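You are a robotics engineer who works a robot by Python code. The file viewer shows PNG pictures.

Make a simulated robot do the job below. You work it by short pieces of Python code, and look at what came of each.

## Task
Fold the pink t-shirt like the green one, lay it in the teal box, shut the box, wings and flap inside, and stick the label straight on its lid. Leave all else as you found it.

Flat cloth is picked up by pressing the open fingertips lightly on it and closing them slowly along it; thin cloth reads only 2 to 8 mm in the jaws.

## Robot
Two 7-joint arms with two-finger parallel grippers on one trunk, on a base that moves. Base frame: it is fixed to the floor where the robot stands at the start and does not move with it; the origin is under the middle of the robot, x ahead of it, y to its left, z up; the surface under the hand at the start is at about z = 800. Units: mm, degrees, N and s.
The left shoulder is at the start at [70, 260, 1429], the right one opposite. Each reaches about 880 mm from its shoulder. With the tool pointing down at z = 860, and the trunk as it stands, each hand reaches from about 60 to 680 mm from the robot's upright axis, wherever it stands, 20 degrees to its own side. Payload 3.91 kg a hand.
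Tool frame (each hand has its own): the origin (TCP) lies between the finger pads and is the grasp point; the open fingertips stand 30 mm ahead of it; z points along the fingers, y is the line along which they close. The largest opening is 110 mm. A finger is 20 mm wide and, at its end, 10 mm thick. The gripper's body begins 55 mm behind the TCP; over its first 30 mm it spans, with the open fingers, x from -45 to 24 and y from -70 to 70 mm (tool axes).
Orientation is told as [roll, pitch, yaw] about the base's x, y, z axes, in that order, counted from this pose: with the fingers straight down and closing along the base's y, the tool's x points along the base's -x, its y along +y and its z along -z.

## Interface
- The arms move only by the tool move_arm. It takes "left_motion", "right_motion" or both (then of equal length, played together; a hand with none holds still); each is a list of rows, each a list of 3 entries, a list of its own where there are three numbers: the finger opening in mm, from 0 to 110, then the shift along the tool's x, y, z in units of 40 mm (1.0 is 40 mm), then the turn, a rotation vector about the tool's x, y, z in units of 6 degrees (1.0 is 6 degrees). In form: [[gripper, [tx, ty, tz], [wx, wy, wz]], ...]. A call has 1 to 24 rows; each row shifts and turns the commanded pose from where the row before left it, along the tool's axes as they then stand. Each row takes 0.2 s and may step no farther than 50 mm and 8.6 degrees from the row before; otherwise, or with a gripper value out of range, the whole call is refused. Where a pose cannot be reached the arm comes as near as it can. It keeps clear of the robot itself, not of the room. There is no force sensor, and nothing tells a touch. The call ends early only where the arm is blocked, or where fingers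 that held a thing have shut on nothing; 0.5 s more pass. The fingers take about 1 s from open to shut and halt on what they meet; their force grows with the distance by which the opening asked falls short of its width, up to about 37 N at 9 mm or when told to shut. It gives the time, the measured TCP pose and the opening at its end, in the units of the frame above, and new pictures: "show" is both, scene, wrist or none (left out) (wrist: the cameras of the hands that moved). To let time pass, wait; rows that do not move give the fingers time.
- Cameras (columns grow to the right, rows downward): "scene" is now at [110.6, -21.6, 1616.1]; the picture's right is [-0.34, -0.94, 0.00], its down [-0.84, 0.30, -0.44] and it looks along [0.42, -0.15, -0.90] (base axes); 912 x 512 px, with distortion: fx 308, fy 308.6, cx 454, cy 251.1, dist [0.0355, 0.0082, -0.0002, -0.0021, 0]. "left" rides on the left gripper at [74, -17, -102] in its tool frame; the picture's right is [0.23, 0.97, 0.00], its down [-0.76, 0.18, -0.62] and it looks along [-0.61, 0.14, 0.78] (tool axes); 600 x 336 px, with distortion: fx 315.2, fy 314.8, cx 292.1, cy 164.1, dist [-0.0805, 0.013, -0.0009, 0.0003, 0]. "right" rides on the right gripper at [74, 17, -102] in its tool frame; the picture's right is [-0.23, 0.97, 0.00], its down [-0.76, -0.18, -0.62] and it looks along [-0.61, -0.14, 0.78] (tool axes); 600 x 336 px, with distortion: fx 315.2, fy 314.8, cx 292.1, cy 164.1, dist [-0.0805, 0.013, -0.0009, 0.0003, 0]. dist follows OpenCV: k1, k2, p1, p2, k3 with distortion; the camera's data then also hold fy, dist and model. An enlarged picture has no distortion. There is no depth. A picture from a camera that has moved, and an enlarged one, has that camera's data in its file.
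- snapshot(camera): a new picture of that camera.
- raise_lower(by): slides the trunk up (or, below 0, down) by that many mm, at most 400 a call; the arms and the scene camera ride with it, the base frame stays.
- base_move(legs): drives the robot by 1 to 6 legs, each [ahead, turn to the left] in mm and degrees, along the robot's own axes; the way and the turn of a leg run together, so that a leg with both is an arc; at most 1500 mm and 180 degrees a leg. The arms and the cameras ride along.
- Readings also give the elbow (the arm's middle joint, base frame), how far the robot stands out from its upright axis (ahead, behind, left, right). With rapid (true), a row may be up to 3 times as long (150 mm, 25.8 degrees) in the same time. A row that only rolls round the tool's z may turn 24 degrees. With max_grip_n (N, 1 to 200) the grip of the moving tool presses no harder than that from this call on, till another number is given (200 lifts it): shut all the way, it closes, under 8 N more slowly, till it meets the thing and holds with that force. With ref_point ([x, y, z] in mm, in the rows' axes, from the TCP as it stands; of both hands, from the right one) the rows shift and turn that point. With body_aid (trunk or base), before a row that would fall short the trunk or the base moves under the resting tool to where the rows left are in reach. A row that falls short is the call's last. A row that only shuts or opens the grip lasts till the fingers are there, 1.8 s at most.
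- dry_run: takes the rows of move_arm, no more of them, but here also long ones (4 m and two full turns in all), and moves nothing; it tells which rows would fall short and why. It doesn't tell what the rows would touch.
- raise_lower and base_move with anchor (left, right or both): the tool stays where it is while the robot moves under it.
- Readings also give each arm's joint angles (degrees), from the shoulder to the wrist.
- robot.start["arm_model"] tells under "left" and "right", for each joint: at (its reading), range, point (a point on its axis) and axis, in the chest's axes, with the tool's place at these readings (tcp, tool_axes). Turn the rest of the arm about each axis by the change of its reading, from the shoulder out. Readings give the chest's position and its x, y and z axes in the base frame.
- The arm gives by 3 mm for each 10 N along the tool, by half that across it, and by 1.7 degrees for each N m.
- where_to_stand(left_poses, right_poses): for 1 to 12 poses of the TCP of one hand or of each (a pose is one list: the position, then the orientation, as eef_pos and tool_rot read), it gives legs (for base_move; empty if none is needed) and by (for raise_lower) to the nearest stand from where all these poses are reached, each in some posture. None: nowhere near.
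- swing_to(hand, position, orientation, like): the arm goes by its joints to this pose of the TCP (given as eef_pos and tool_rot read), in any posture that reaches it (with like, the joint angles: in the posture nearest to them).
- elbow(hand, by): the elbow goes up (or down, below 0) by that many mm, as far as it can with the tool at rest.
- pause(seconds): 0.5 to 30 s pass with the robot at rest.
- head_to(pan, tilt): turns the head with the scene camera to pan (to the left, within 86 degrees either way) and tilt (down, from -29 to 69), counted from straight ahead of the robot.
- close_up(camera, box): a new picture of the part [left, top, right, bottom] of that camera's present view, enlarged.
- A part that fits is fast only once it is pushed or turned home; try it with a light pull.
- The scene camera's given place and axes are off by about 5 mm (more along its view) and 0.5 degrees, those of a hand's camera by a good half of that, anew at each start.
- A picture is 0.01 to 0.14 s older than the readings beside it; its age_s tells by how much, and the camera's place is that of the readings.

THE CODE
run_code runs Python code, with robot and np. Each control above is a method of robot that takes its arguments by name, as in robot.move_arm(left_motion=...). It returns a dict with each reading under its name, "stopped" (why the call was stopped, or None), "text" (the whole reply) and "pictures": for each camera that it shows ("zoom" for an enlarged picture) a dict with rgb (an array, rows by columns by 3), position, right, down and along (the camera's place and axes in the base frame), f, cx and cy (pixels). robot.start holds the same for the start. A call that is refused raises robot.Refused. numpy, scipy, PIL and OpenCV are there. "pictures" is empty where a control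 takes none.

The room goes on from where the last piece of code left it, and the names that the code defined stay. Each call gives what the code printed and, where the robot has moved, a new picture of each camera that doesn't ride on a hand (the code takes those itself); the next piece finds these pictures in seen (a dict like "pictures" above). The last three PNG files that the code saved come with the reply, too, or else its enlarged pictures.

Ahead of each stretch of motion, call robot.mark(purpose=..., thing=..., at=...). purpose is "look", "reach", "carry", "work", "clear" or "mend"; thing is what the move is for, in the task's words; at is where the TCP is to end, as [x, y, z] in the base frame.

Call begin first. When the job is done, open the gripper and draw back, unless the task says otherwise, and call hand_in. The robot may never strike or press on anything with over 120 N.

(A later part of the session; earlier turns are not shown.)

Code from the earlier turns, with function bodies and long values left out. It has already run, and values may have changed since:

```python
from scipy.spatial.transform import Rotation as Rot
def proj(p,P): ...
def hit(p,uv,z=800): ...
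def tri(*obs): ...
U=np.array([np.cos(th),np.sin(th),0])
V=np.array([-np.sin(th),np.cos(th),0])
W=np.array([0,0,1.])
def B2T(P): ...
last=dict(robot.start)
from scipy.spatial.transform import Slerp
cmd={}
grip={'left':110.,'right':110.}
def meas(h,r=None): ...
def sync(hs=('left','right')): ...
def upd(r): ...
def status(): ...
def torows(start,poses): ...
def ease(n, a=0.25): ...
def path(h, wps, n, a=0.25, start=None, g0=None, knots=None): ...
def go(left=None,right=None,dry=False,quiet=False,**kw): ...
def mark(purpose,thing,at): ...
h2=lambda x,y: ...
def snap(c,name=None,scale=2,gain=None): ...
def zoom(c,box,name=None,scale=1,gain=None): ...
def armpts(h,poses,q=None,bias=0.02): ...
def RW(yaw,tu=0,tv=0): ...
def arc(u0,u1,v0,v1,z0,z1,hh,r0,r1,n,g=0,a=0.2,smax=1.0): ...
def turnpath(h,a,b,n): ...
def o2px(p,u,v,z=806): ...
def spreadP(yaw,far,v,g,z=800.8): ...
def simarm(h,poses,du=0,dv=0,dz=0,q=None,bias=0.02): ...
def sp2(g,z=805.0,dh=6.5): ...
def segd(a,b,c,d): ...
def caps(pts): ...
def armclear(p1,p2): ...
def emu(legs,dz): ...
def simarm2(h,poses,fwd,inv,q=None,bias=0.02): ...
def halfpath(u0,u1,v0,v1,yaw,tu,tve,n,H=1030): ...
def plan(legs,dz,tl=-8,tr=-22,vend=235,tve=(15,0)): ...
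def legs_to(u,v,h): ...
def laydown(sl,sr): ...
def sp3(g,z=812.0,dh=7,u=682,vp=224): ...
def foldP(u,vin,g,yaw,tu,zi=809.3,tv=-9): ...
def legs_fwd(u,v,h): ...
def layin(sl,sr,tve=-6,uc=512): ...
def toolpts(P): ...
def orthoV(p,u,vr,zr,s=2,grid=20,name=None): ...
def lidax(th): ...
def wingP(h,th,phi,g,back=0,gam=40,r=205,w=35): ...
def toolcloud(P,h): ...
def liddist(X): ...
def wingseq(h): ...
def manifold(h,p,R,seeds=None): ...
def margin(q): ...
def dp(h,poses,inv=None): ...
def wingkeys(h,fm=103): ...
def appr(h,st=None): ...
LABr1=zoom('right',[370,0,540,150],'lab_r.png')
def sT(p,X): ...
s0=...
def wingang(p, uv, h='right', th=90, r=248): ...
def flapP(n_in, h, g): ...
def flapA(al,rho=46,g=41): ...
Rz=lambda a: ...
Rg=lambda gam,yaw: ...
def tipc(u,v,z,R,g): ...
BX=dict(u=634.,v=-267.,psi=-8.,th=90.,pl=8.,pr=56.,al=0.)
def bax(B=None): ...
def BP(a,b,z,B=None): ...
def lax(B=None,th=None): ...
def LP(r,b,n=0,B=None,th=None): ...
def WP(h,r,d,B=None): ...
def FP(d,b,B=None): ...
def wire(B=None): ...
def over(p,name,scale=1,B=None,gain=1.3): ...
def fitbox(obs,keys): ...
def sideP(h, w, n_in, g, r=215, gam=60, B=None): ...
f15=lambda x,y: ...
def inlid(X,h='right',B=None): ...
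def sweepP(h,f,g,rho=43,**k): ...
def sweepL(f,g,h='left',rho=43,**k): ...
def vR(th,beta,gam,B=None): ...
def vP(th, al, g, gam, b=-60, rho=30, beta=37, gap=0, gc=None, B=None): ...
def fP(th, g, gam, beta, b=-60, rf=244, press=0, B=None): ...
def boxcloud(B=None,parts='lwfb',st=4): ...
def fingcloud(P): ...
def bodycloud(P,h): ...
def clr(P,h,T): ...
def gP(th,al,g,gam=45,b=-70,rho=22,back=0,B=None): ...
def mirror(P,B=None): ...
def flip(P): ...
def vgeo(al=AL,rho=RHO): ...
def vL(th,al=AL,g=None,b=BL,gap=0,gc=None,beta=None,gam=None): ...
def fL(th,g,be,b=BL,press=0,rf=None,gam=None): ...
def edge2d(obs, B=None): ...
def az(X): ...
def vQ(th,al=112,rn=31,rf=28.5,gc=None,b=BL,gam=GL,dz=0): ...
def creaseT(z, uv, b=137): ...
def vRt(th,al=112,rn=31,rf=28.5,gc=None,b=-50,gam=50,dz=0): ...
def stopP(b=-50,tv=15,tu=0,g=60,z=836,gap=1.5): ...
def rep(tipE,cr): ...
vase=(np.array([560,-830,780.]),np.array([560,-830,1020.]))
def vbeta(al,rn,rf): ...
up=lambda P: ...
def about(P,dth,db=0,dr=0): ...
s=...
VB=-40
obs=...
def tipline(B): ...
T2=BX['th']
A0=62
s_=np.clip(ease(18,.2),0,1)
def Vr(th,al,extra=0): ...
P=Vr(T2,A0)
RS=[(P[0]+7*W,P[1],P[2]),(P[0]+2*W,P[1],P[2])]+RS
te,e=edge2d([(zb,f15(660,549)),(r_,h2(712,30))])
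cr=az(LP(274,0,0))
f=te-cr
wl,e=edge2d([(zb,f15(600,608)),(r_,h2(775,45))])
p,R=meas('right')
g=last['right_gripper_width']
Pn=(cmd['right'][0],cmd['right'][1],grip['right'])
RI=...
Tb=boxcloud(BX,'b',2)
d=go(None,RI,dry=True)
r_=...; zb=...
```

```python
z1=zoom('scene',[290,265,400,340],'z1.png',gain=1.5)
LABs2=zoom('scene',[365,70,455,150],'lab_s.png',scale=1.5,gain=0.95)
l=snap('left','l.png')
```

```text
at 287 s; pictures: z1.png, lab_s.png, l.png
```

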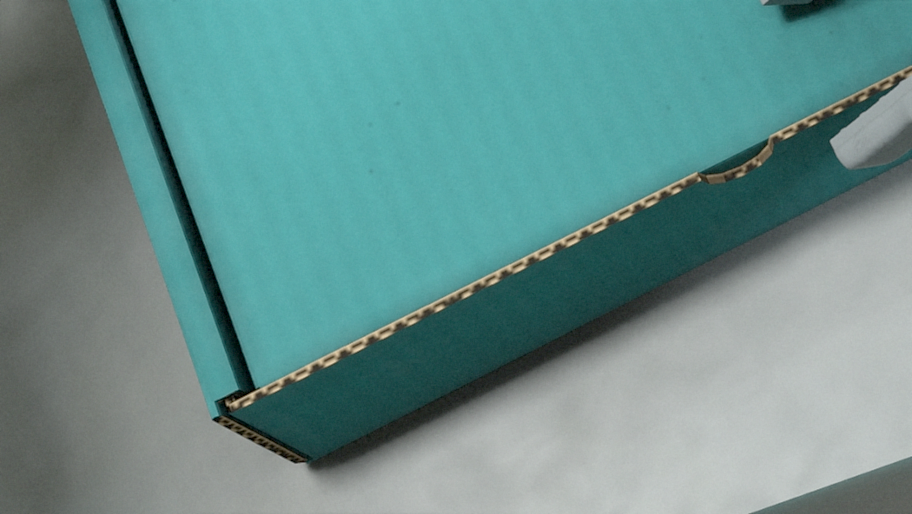

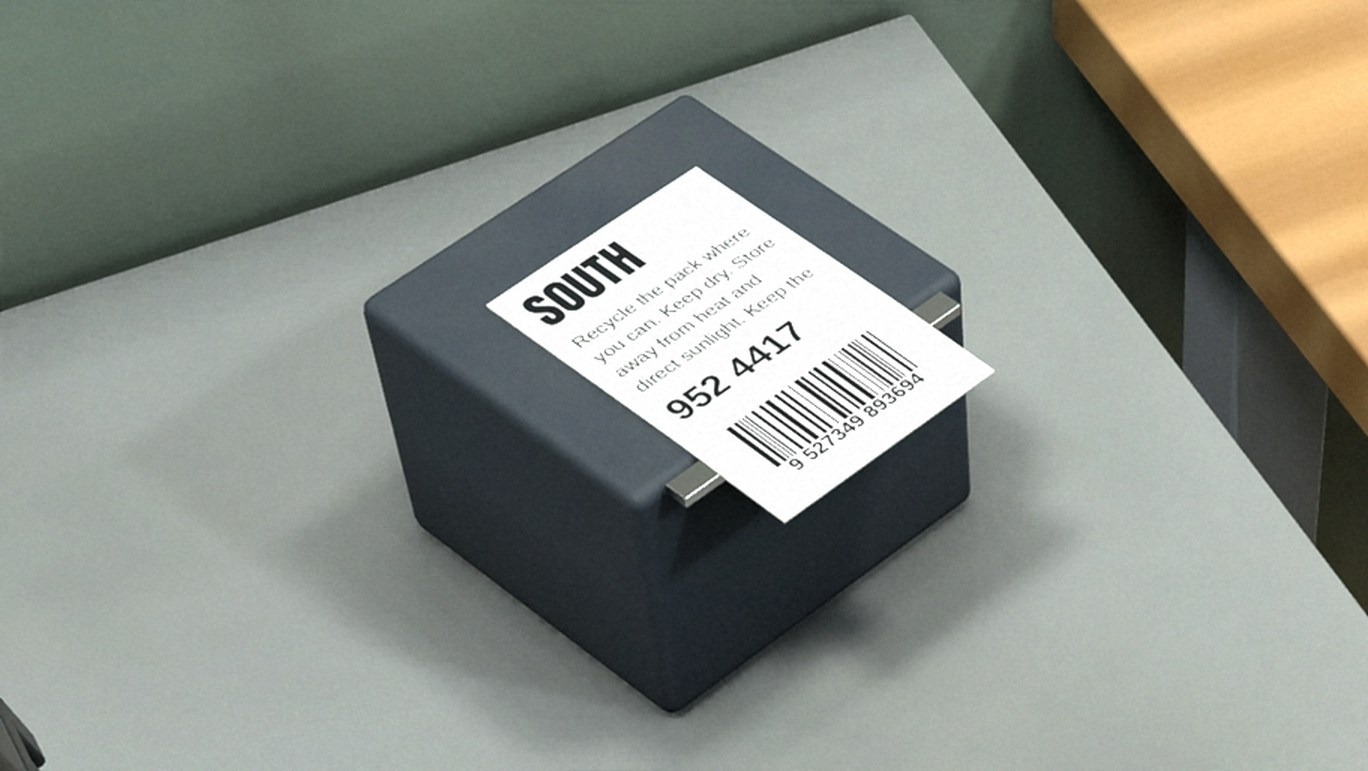

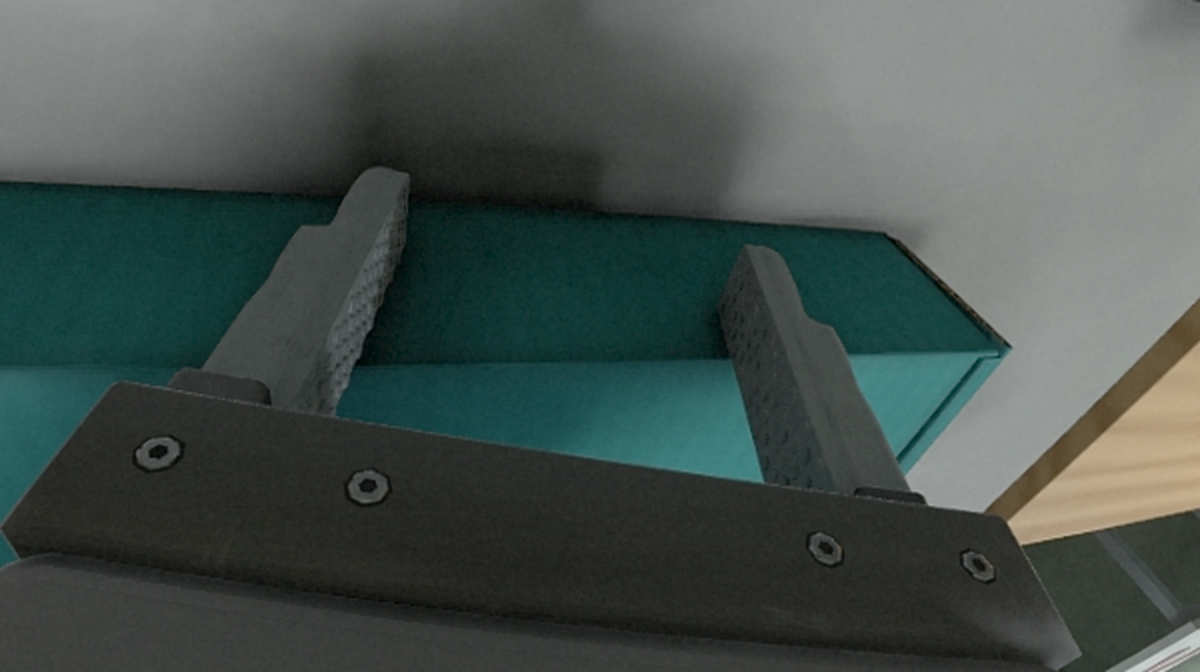

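```python
LC_={}
for nm,a,b in [('TL',(332,103),(486,304)),('TR',(371,217),(696,166)),('BR',(193,304),(994,371)),('BL',(147,204),(785,522)),('barL',(174,165),(686,500)),('barR',(237,300),(960,305))]:
    X,e=tri((LABr1,a),(LABs2,f15(*b))); LC_[nm]=X; print(nm,B2T(X),e)
ax_=(LC_['TL']+LC_['TR']-LC_['BL']-LC_['BR'])/2; print('len',np.linalg.norm(ax_),'yaw',np.degrees(np.arctan2(ax_@V,ax_@U)),'width',np.linalg.norm(LC_['BL']-LC_['BR']))
ax_[2]=0; ax_/=np.linalg.norm(ax_); LB0=(LC_['BL']+LC_['BR'])/2
print('bar from the end',(LC_['barL']-LB0)@ax_,(LC_['barR']-LB0)@ax_)
for uv in[(672,713),(968,497),(417,522)]: X=hit(LABs2,f15(*uv),800); print(B2T(X),((X-LB0)@ax_).round(1))
print(B2T(LB0))
```

```text
TL [ 868.2 -473.6  874. ] [0.2, 0.2]
TR [ 891.9 -546.1  874.5] [0.2, 0.2]
BR [ 781.9 -582.   874.5] [0.3, 0.3]
BL [ 758.9 -510.2  873.1] [0.3, 0.3]
barL [ 776.8 -490.2  874.1] [0.2, 0.2]
barR [ 810.6 -586.   872.7] [0.1, 0.1]
len 115.47513322803495 yaw 18.317334941428047 width 75.40177215654855
bar from the end 23.62530201856644 25.663234926303176
[ 783.7 -479.4  800. ] 33.6
[ 820.4 -590.3  800. ] 33.6
[ 885.5 -444.7  800. ] 141.1
[ 770.4 -546.1  873.8]
at 287 s; pictures: none, as the robot has not moved
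```

```python
BX.update(u=682.6,v=-264.6,psi=0.3,th=0.)
def Rlab(yaw,tilt,side=1):
    f=Rz(yaw)@U; lft=Rz(yaw)@V; z=np.cos(np.radians(tilt))*f-np.sin(np.radians(tilt))*W; x=-side*lft; return np.array([x,np.cross(z,x),z]).T
YL=18.3; ZL=873.2; TL_=5
def pickP(s,g,dz=0,tilt=TL_):   # s: fingertips this far in from the label's end
    R=Rlab(YL,tilt); tip=LB0+s*ax_; tip[2]=ZL+dz; return (tip-30*R[:,2],R,g)
def layP(rc,z,tilt,g=0,b=0,yaw=None):   # rc: label centre from the hinge; z: height of the fingertips
    R=Rlab(BX['psi'] if yaw is None else yaw,tilt); tip=BP(-rc-57.7+19,b,z); return (tip-30*R[:,2],R,g)
p0,R0=cmd['right']; PG=pickP(-22,22,dz=2); sl=Slerp([0,1],Rot.from_matrix([R0,PG[1]])); t0=B2T(p0+30*R0[:,2]); print(t0,np.degrees(Rot.from_matrix(R0.T@PG[1]).magnitude()))
RP=path('right',[tipc(t0[0]+4,t0[1]-8,t0[2]+32,sl(.04).as_matrix(),42),tipc(540,-440,925,sl(.5).as_matrix(),32),tipc(685,-555,892,sl(.93).as_matrix(),24),PG],24,a=.15,knots=[.14,.48,.84,1])
d=go(None,RP,dry=True)
T0=boxcloud(BX,'lb',4); o=armpts('right',RP)
print([min(clr(P,'right',T0)) for P in RP]); print([int(B2T(bodycloud(P,'right'))[:,2].min()) for P in RP])
print([round(min(segd(a,b,*vase)-r-35 for a,b,r in caps(x[2]))) for x in o],o[-1][0].round(),o[-1][2].round()[3:].tolist())
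for rc,tl in[(137,14),(170,12),(185,10)]:
    PLy=layP(rc,861.5+96*np.sin(np.radians(tl)),tl)
    seq=RP[2::3]+[pickP(19,0),pickP(0,0,dz=30)]+path('right',[layP(rc,930,tl),PLy],8,start=pickP(0,0,dz=30)[:2],g0=0)
    r=robot.dry_run(right_motion=torows(cmd['right'],seq)); o=armpts('right',seq); print(rc,tl,r['text'][:250],clr(PLy,'right',T0),o[-1][0].round(),o[-1][2].round()[3:].tolist())
```

```text
[ 416.2 -300.8  868.2] 85.26677447968146
DRY {'right': (np.float64(28.3), np.float64(5.4))} every row is in reach
[7, 14, 22, 30, 32, 33, 36, 39, 41, 44, 49, 58, 65, 75, 88, 102, 115, 125, 129, 127, 125, 124, 122, 121]
[874, 881, 891, 901, 906, 911, 916, 920, 921, 918, 914, 909, 901, 892, 882, 871, 859, 848, 838, 830, 824, 818, 814, 812]
[129, 130, 132, 134, 137, 142, 150, 162, 175, 179, 178, 175, 170, 160, 152, 145, 137, 129, 124, 120, 116, 113, 113, 113] [ 44.  36. -82.  76.  28.  -4. -29.] [[295.0, -750.0, 1019.0], [470.0, -651.0, 898.0], [542.0, -622.0, 894.0], [594.0, -605.0, 890.0], [721.0, -562.0, 878.0]]
137 14 every row is in reach (2, 14) [   2.   -4.  -75.  107.   73.  -22. -111.] [[127.0, -466.0, 873.0], [217.0, -257.0, 929.0], [293.0, -267.0, 938.0], [347.0, -266.0, 925.0], [478.0, -266.0, 892.0]]
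170 12 every row is in reach (24, 10) [  -3.   -3.  -76.  109.   72.  -16. -111.] [[93.0, -470.0, 871.0], [182.0, -260.0, 923.0], [259.0, -267.0, 927.0], [313.0, -267.0, 916.0], [445.0, -266.0, 888.0]]
185 10 every row is in reach (37, 5) [  -5.   -1.  -78.  108.   72.  -12. -109.] [[80.0, -476.0, 871.0], [165.0, -262.0, 915.0], [242.0, -267.0, 916.0], [296.0, -267.0, 907.0], [429.0, -266.0, 883.0]]
at 287 s; pictures: scene
```

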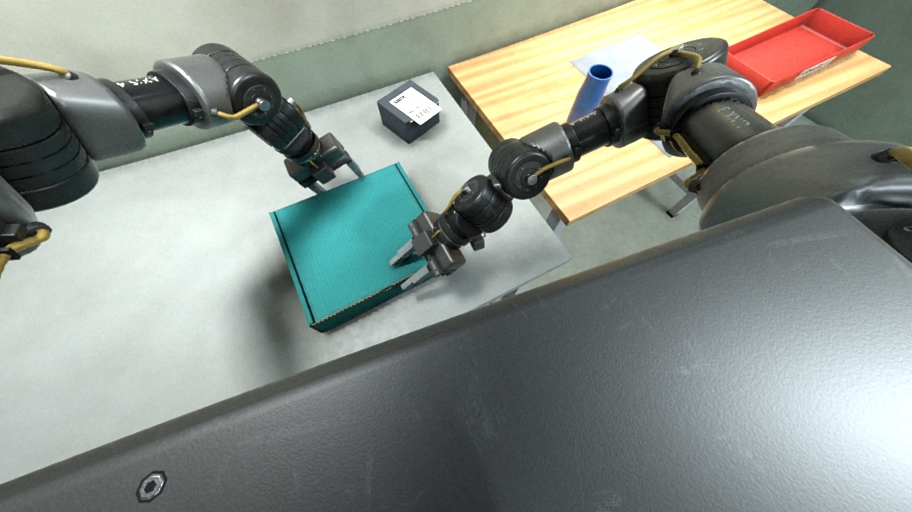

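```python
X,e=tri((s0,(547,252)),(s,(568,218))); print('side table corner',B2T(X),e)
p0,R0=cmd['right']; g0=grip['right']
PH=[(p0-2*W,R0,g0),(p0-4*W,R0,g0),(p0-4*W,R0,g0),(p0-4*W,R0,g0)]
mark('work','lid of the teal box',PH[-1][0]); go(None,PH)
z1=zoom('scene',[290,265,400,340],'z1.png',gain=1.5)
RP=path('right',[tipc(t0[0]+4,t0[1]-8,t0[2]+32,sl(.04).as_matrix(),42),tipc(540,-440,925,sl(.5).as_matrix(),32),tipc(685,-555,892,sl(.93).as_matrix(),24),PG],24,a=.15,knots=[.15,.48,.84,1])
if B2T(X)[2]<830:
    mark('reach','label',PG[0]); go(None,RP)
    z2=zoom('scene',[290,265,400,340],'z2.png',gain=1.5); r_=snap('right','r.png',gain=1.2)
```

```text
side table corner [ 383.5 -707.3  818.9] [0.4, 0.4]
left T [ 690.8 -274.4  864.8] rpy [  14.8   -0.1 -179.8] w 79.5 err [ 0.3 -0.4 -0.2] q [  85.5    8.1 -111.7   62.9  -54.2   12.   -22.5] elb [ 549.6  -34.  1207. ]
right T [ 414.9 -324.1  885.9] rpy [ -9.5 -49.9  98.1] w 42.5 err [ 0.4 -0.3  2.5] q [  70.    34.6 -109.1  121.8  -20.6  -12.2   53.4] elb [ 373.  -752.1 1126. ]
base [  70.7 -248.4] -8.1 chest z 1248.0 t 288.4 stopped None
left T [ 690.9 -274.5  864.4] rpy [  14.8   -0.2 -179.9] w 79.9 err [ 0.4 -0.5 -0.6] q [  85.5    8.1 -111.8   63.   -54.3   12.1  -22.6] elb [ 549.6  -34.  1207. ]
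right T [ 722.2 -562.3  877.7] rpy [-84.8   0.1 108.5] w 23.7 err [ 1.1  0.1 -0.1] q [ 52.1  36.4 -98.4  74.8  36.4  -8.  -20.3] elb [ 319.3 -753.8 1046. ]
base [  70.7 -248.4] -8.1 chest z 1247.6 t 293.6 stopped None
at 294 s; pictures: scene, z1.png, z2.png, r.png
```

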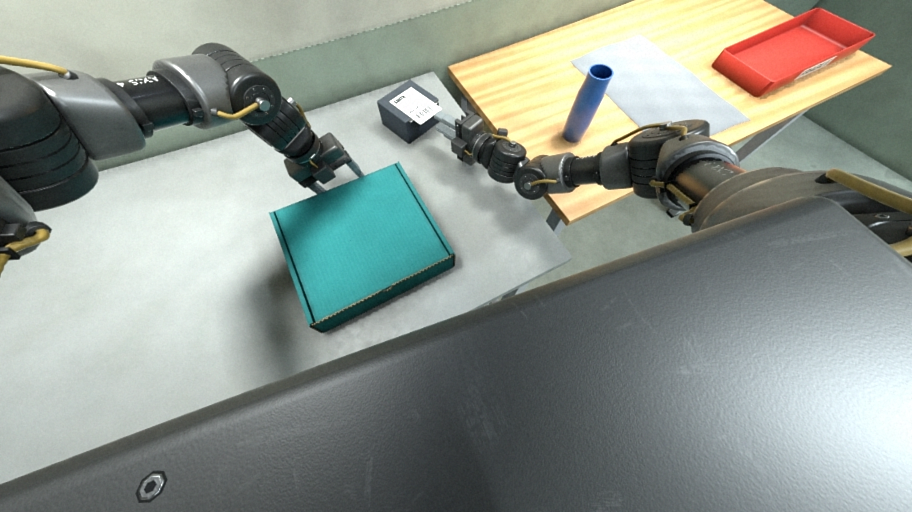

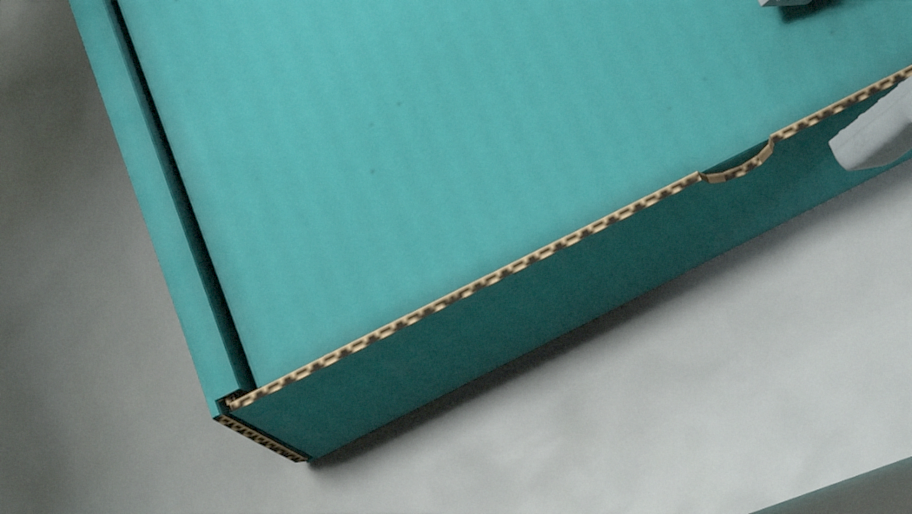

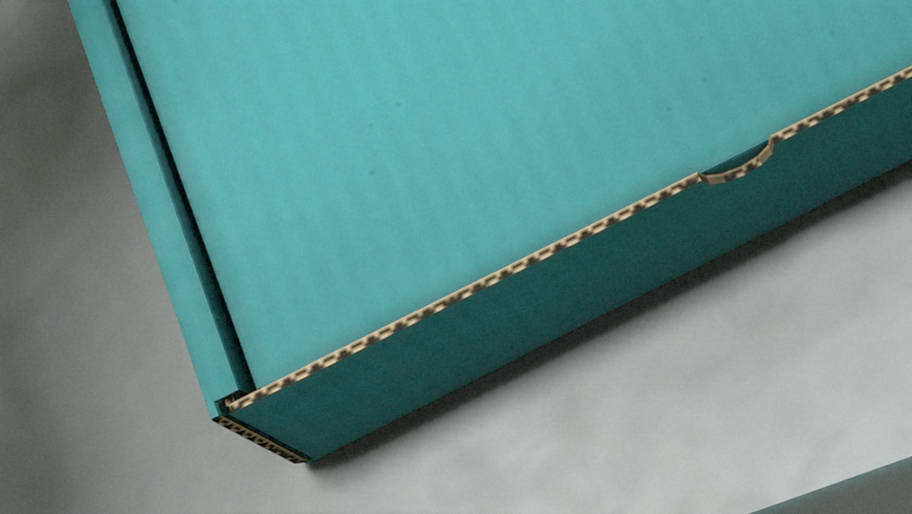

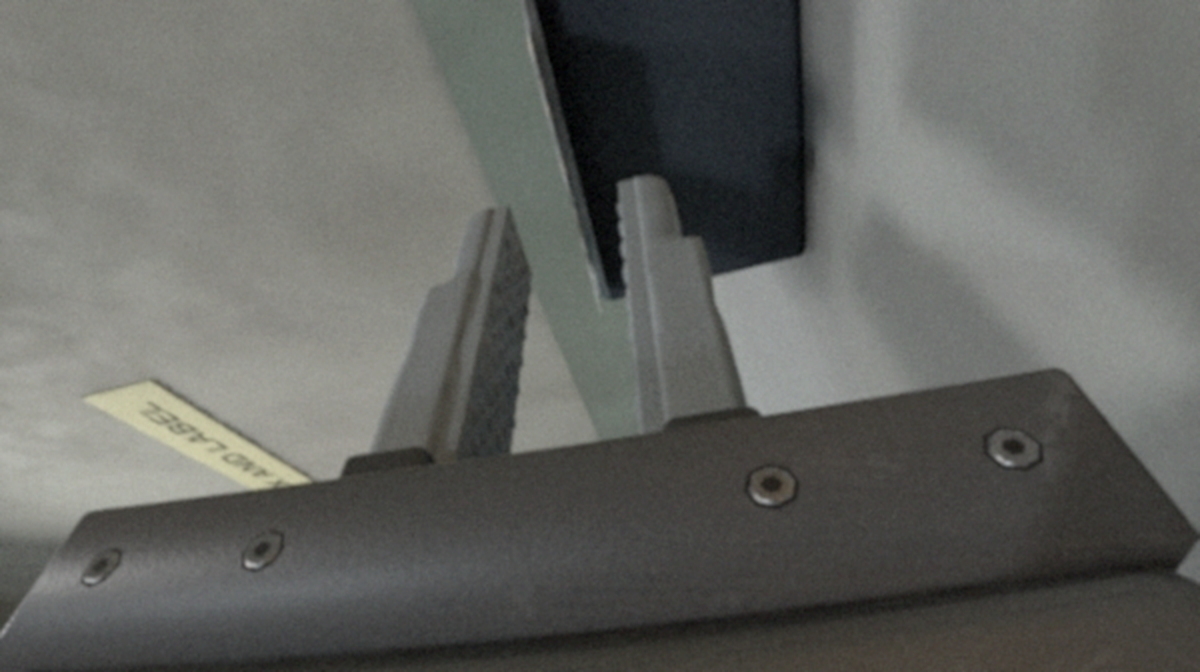

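```python
zr=zoom('right',[230,0,350,170],'zr.png',scale=2,gain=1.5); zs=zoom('scene',[385,75,475,160],'zs.png',scale=1.5,gain=.95)
for k in('BL','BR','barL','barR'): print(k,(proj(zr,LC_[k])+.5)*2-.5)
```

```text
BL [640.1 600.4]
BR [496.2 105.6]
barL [636.1 584.9]
barR [479.1 -52.3]
at 294 s; pictures: zr.png, zs.png
```

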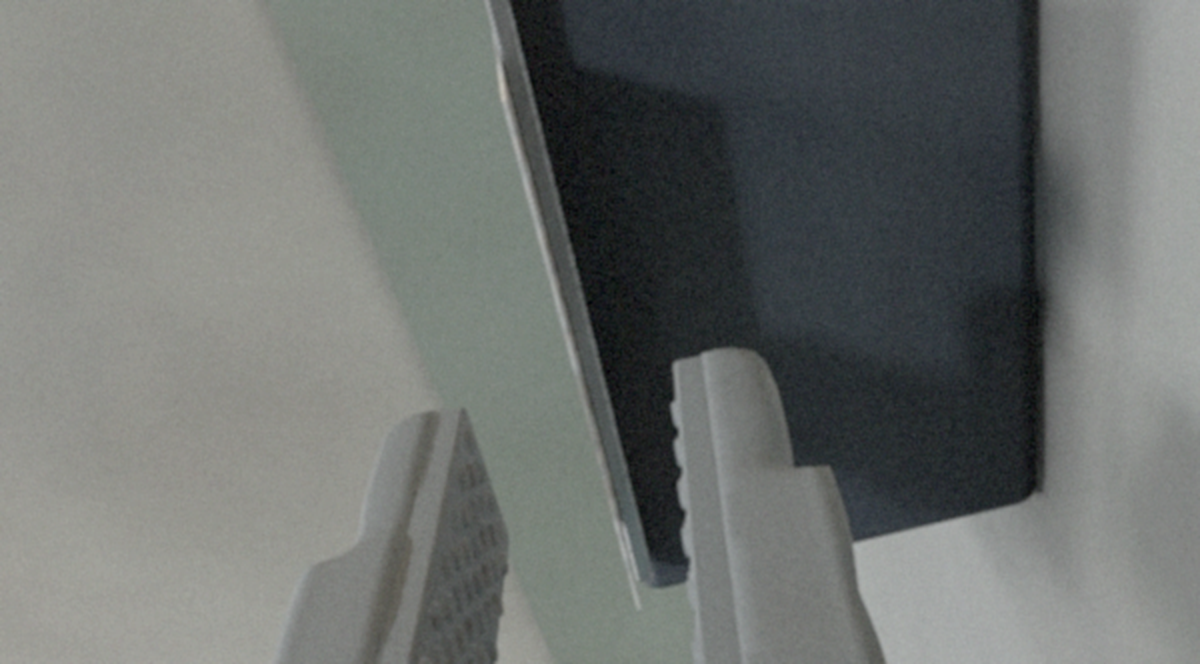

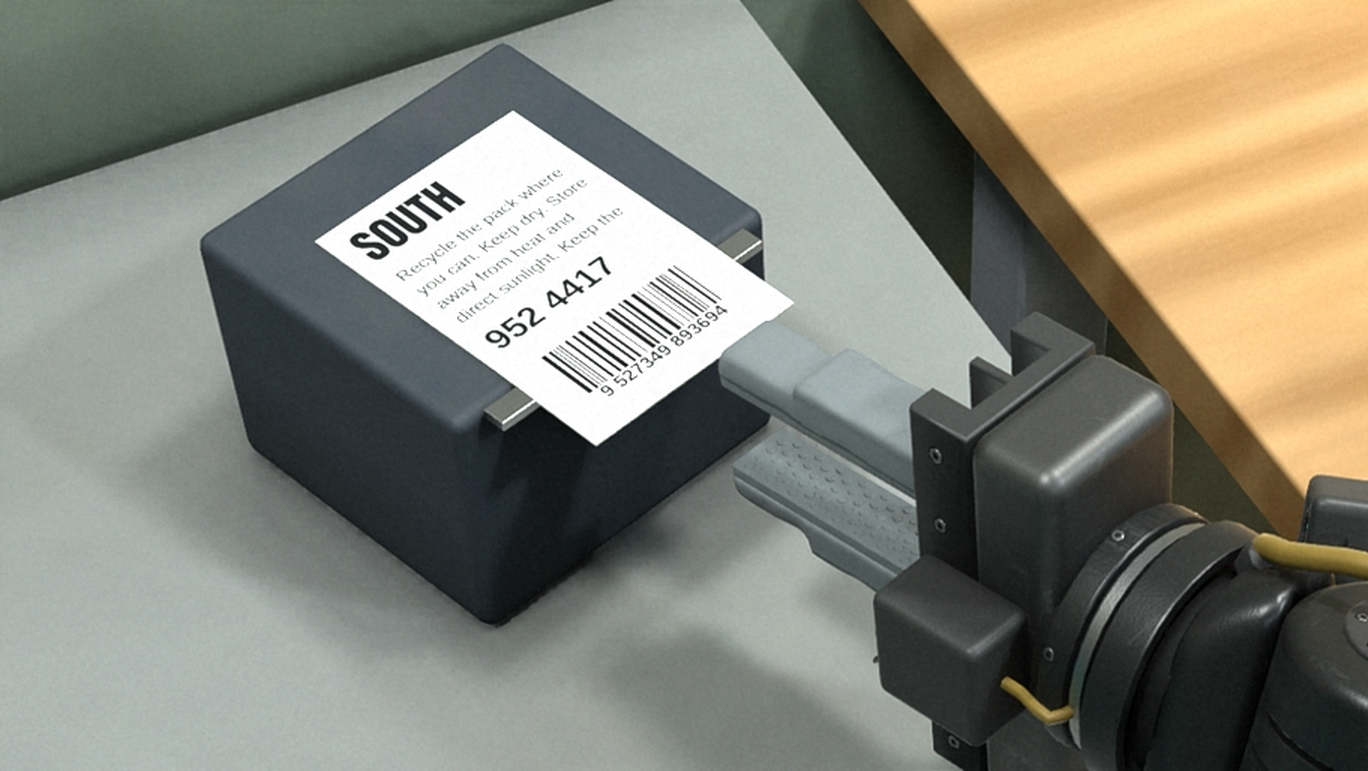

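```python
ZL=873.0; TL_=3.5
G1=path('right',[pickP(18.5,14,tilt=TL_)],7,a=.3); G1+=[(G1[-1][0],G1[-1][1],0)]
d=go(None,G1,dry=True)
mark('reach','label',G1[-1][0]); go(None,G1,max_grip_n=25)
zr=zoom('right',[200,0,380,200],'zr.png',scale=1.5,gain=1.5); zs=zoom('scene',[375,70,465,155],'zs.png',gain=.95)
```

```text
DRY {'right': (np.float64(7.4), np.float64(0.3))} every row is in reach
left T [ 690.2 -274.3  865.2] rpy [  14.8   -0.1 -179.9] w 79.9 err [-0.3 -0.3  0.2] q [  85.5    8.1 -111.8   62.9  -54.3   12.1  -22.6] elb [ 549.6  -34.  1207. ]
right T [ 760.8 -548.9  878. ] rpy [-86.8  -0.  108.6] w 0.0 err [1.3 0.8 3.2] q [ 52.3  29.7 -95.9  63.4  35.1  -3.4 -17.5] elb [ 342.6 -717.4 1035. ]
base [  70.7 -248.4] -8.1 chest z 1247.7 t 296.2 stopped None
at 296 s; pictures: scene, zr.png, zs.png
```

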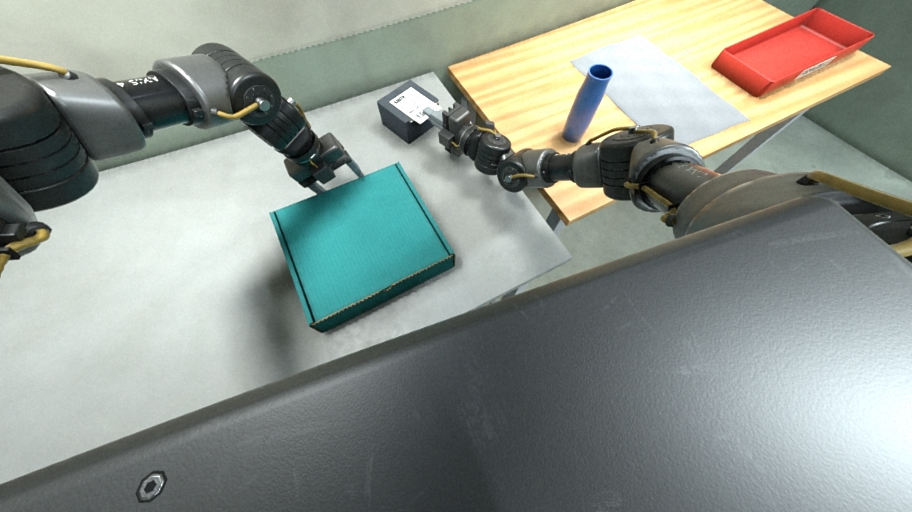

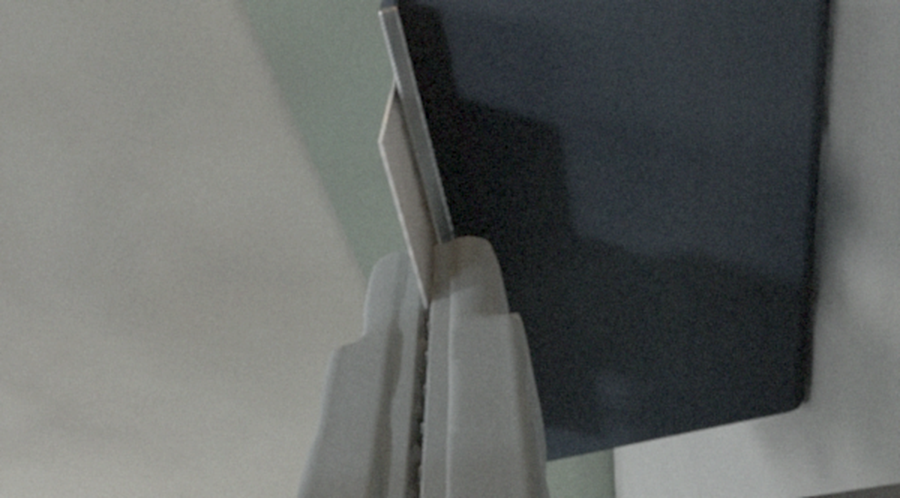

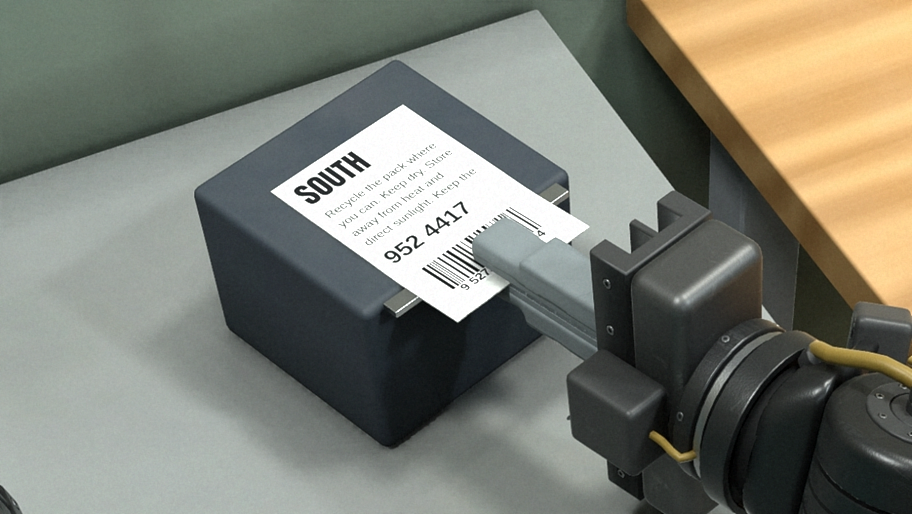

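```python
G2=path('right',[pickP(8,0,dz=10,tilt=TL_),pickP(-8,0,dz=22,tilt=TL_)],7,a=.35)
mark('carry','label',G2[-1][0]); go(None,G2)
zr=zoom('right',[170,0,400,220],'zr.png',scale=1.5,gain=1.5); zs=zoom('scene',[375,70,465,155],'zs.png',gain=.95,scale=1.5)
```

```text
left T [ 690.9 -274.6  864.4] rpy [  14.8   -0.2 -179.9] w 79.9 err [ 0.4 -0.6 -0.6] q [  85.5    8.1 -111.8   62.9  -54.3   12.1  -22.6] elb [ 549.6  -34.  1207. ]
right T [ 735.5 -557.4  896.5] rpy [-86.3  -0.1 108.6] w 0.0 err [ 1.1  0.6 -0.3] q [ 53.8  35.6 -98.1  74.4  36.2  -8.1 -19.6] elb [ 327.7 -750.  1052. ]
base [  70.7 -248.4] -8.1 chest z 1248.2 t 297.8 stopped None
at 298 s; pictures: scene, zr.png, zs.png
```

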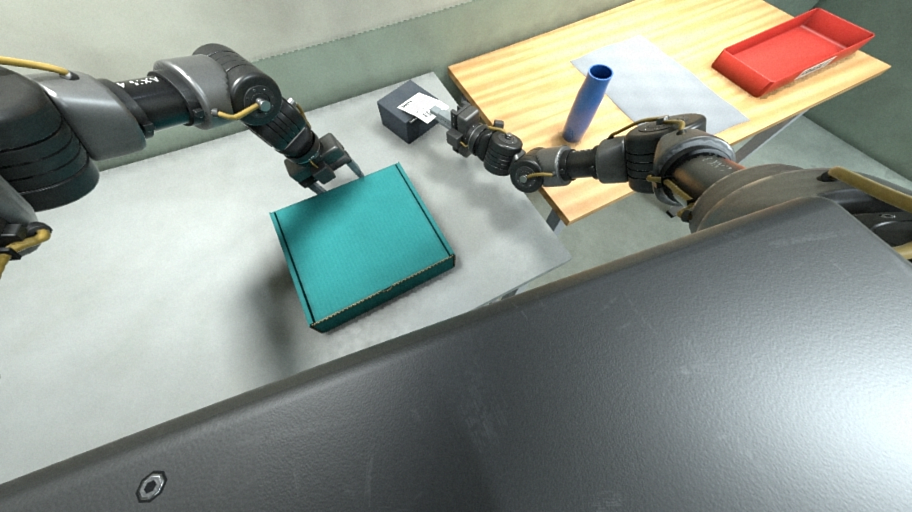

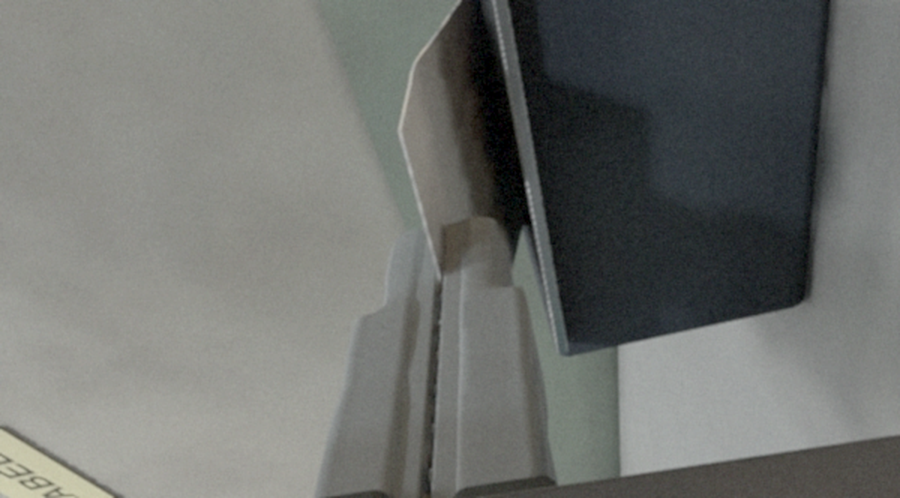

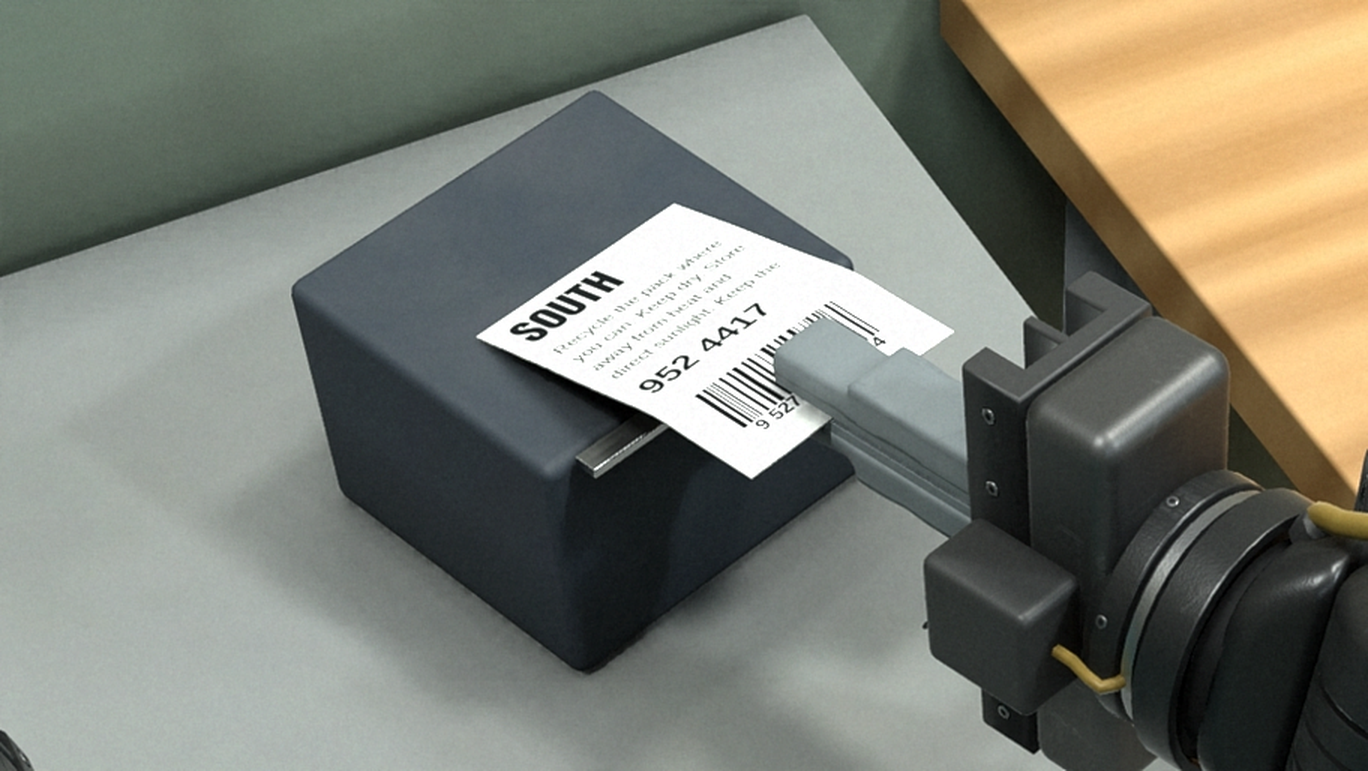

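```python
RC_=145; TAU=32
def labP(a,z,tilt=TAU,g=0,b=0,dyaw=0.3):
    R=Rlab(BX['psi']+dyaw,tilt); return (BP(a,b,z)-30*R[:,2],R,g)
AF=-(RC_-57.7)
PP=labP(AF-67,958)
p0,R0=cmd['right']; sl=Slerp([0,1],Rot.from_matrix([R0,PP[1]]))
RCy=path('right',[tipc(715,-550,945,sl(.08).as_matrix(),0),tipc(600,-440,972,sl(.55).as_matrix(),0),PP],22,a=.2,knots=[.2,.58,1])
def prP(a,b,z,tv=0,tu=0): 
    R=Rz(BX['psi'])@RW(180,tu,tv); return (BP(a,b,z)-30*R[:,2],R,0)
LS=path('left',[(cmd['left'][0]+35*W+8*U,None,70),(prP(8,-5,900,8)[0],prP(8,-5,900,8)[1],30),prP(-25,0,912)],22,a=.25,knots=[.35,.68,1])
d=go(LS,RCy,dry=True)
T0=boxcloud(BX,'lb',4); print([min(clr(P,'left',T0)) for P in LS]); oL=armpts('left',LS); oR=armpts('right',RCy); print([armclear(a[2],b[2]) for a,b in zip(oL,oR)][::3],min(round(min(segd(a,b,*vase)-r-35 for a,b,r in caps(x[2]))) for x in oR))
PE=labP(AF-94,873); print(clr(PE,'right',T0))
r=robot.dry_run(left_motion=torows(cmd['left'],[LS[10],LS[-1],prP(-106,0,861),prP(-145,0,861),prP(-184,0,861)]),right_motion=torows(cmd['right'],[RCy[10],PP,PE,labP(AF-130,900),labP(AF-200,960,b=-120)])); print(r['text'])
if 'every row' in d['text'] and 'every row' in r['text']:
    mark('carry','label',PP[0]); go(LS,RCy)
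    zs=zoom('scene',[270,160,460,335],'zs.png',scale=1.5,gain=.95); r_=snap('right','r.png',gain=1.2); l=snap('left','l.png',gain=1.2)
```

```text
DRY {'left': (np.float64(6.5), np.float64(1.4)), 'right': (np.float64(27.2), np.float64(2.2))} right hand would fall short: row 17, 18, 19, 20, 21, 22 (row 17: the arm would meet the robot's body; short by 20.0 mm and 2.0 degrees; the last pose is in reach with the trunk moved by 50.0 mm; with body_aid the robot looks for a place from which the rows are in reach)
[2, 1, 1, 1, 1, 2, 3, 3, 7, 13, 20, 26, 31, 36, 40, 43, 46, 49, 50, 51, 52, 52]
[235, 237, 237, 207, 179, 153, 130, 125] 107
(12, 7)
right hand would fall short: row 2, 3, 4, 5 (row 2: the arm would meet the robot's body; short by 96.0 mm and 7.0 degrees; the last pose is in reach with the trunk moved by 100.0 mm; with body_aid the robot looks for a place from which the rows are in reach)
at 298 s; pictures: scene
```

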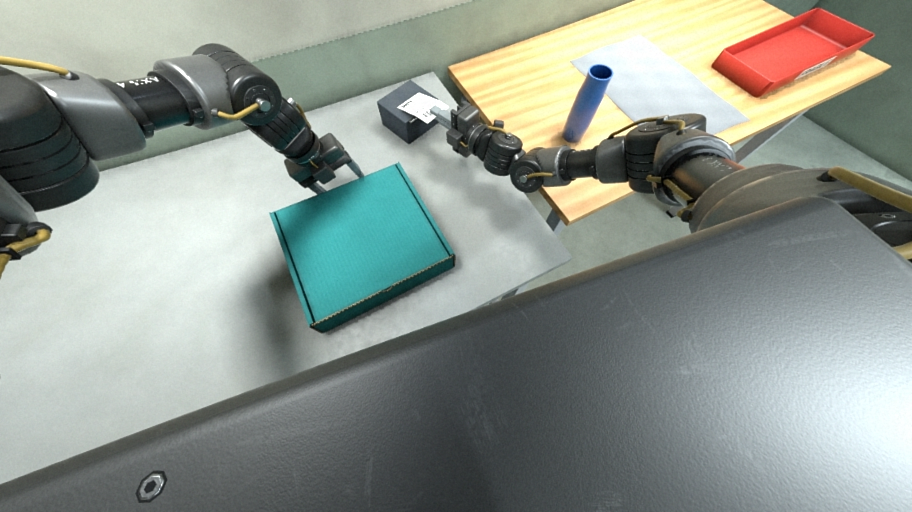

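```python
for dz in(90,120,150):
    fwd,inv,stand=emu([],dz)
    Ls=[cmd['left']+(60,)]+[inv(P) for P in[prP(-25,0,912)]*3+[prP(-106,0,861),prP(-106,0,861),prP(-145,0,861),prP(-184,0,861),prP(-184,25,861),prP(-184,-25,861)]]
    Rs=[inv(P) for P in[tipc(600,-440,985,sl(.55).as_matrix(),0),labP(AF-60,975,b=-80),PP,labP(AF-80,900),PE,labP(AF-118,885),labP(AF-135,930,b=-130,dyaw=15),labP(AF-135,950,b=-230,dyaw=25),labP(AF-135,950,b=-230,dyaw=25),labP(AF-135,950,b=-230,dyaw=25)]]
    r=robot.dry_run(left_motion=torows(cmd['left'],Ls),right_motion=torows(cmd['right'],Rs)); print(dz,r['text'][:400])
```

```text
90 right hand would fall short: row 3 (row 3: the arm would meet the robot's body; short by 46.0 mm and 0.0 degrees; another posture of the arm reaches the last pose; with body_aid the robot looks for a place from which the rows are in reach)
120 every row is in reach
150 every row is in reach
at 298 s; pictures: scene
```

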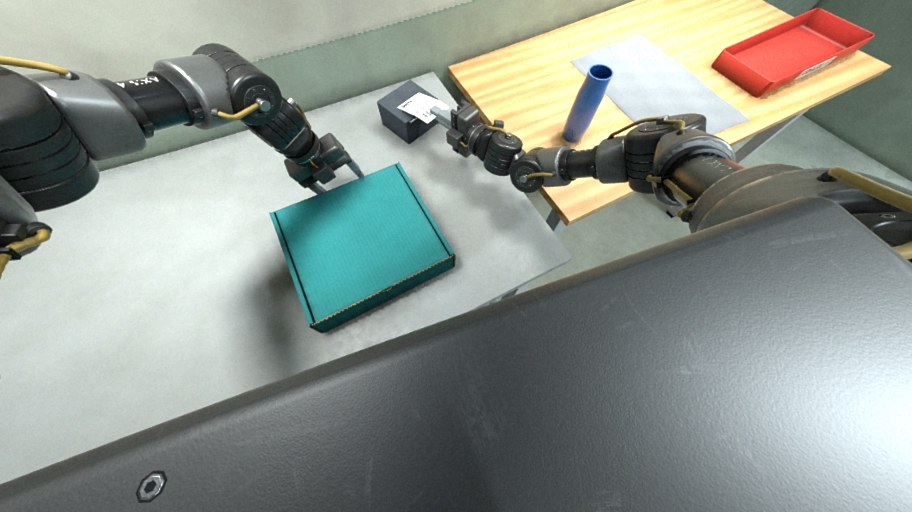

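```python
pl,Rl=cmd['left']; pr_,Rr=cmd['right']
mark('carry','label',PP[0])
go([(pl+3*U+1*W,Rl,80),(pl+7*U+5*W,Rl,80)],[(pr_+2*W,Rr,0),(pr_+6*W,Rr,0)],quiet=True)
upd(robot.raise_lower(by=130)); sync(); grip['right']=0; status()
sl=Slerp([0,1],Rot.from_matrix([cmd['right'][1],PP[1]]))
RCy=path('right',[tipc(615,-440,1005,sl(.5).as_matrix(),0),PP],19,a=.25)
LS=path('left',[prP(-25,0,915)],19,a=.3)
d=go(LS,RCy,dry=True)
oL=armpts('left',LS); oR=armpts('right',RCy); print([armclear(a[2],b[2]) for a,b in zip(oL,oR)][::3],min(round(min(segd(a,b,*vase)-r-35 for a,b,r in caps(x[2]))) for x in oR))
z0=zoom('scene',[370,80,500,180],'z0.png',gain=.95)
if 'every row' in d['text']:
    go(LS,RCy)
    zs=zoom('scene',[270,170,460,345],'zs.png',scale=1.5,gain=.95); r_=snap('right','r.png',gain=1.2); l=snap('left')
```

```text
left T [ 698.5 -274.2  998.8] rpy [  14.8   -0.2 -179.9] w 79.9 err [0. 0. 0.] q [  85.9    7.5 -112.1   60.9  -54.5   13.6  -23.6] elb [ 549.4  -38.2 1340. ]
right T [ 735.9 -557.9 1032. ] rpy [-86.3  -0.1 108.6] w 0.0 err [0. 0. 0.] q [ 54.3  36.1 -98.3  75.5  35.9  -8.7 -19.6] elb [ 328.3 -753.  1186. ]
base [  70.7 -248.4] -8.1 chest z 1378.5 t 300.9 stopped None
DRY {'left': (np.float64(4.6), np.float64(1.0)), 'right': (np.float64(26.0), np.float64(2.2))} every row is in reach
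[232, 210, 181, 154, 132, 123, 123] 111
left T [ 657.1 -264.9  945.5] rpy [   0.5    0.1 -179.9] w 0.0 err [-0.5 -0.2  0.5] q [  82.8    0.  -117.8   59.5  -61.6    7.3  -18.4] elb [ 539.5  -85.1 1316. ]
right T [ 503.4 -264.7  973.6] rpy [-58.1  -0.1  90.5] w 0.0 err [ 0.5  0.9 -0.3] q [   8.6   -6.7  -72.6  100.8   78.1  -44.3 -111.1] elb [ 173.5 -455.7 1011. ]
base [  70.7 -248.4] -8.1 chest z 1378.0 t 305.4 stopped None
at 305 s; pictures: scene, z0.png, zs.png, r.png
```

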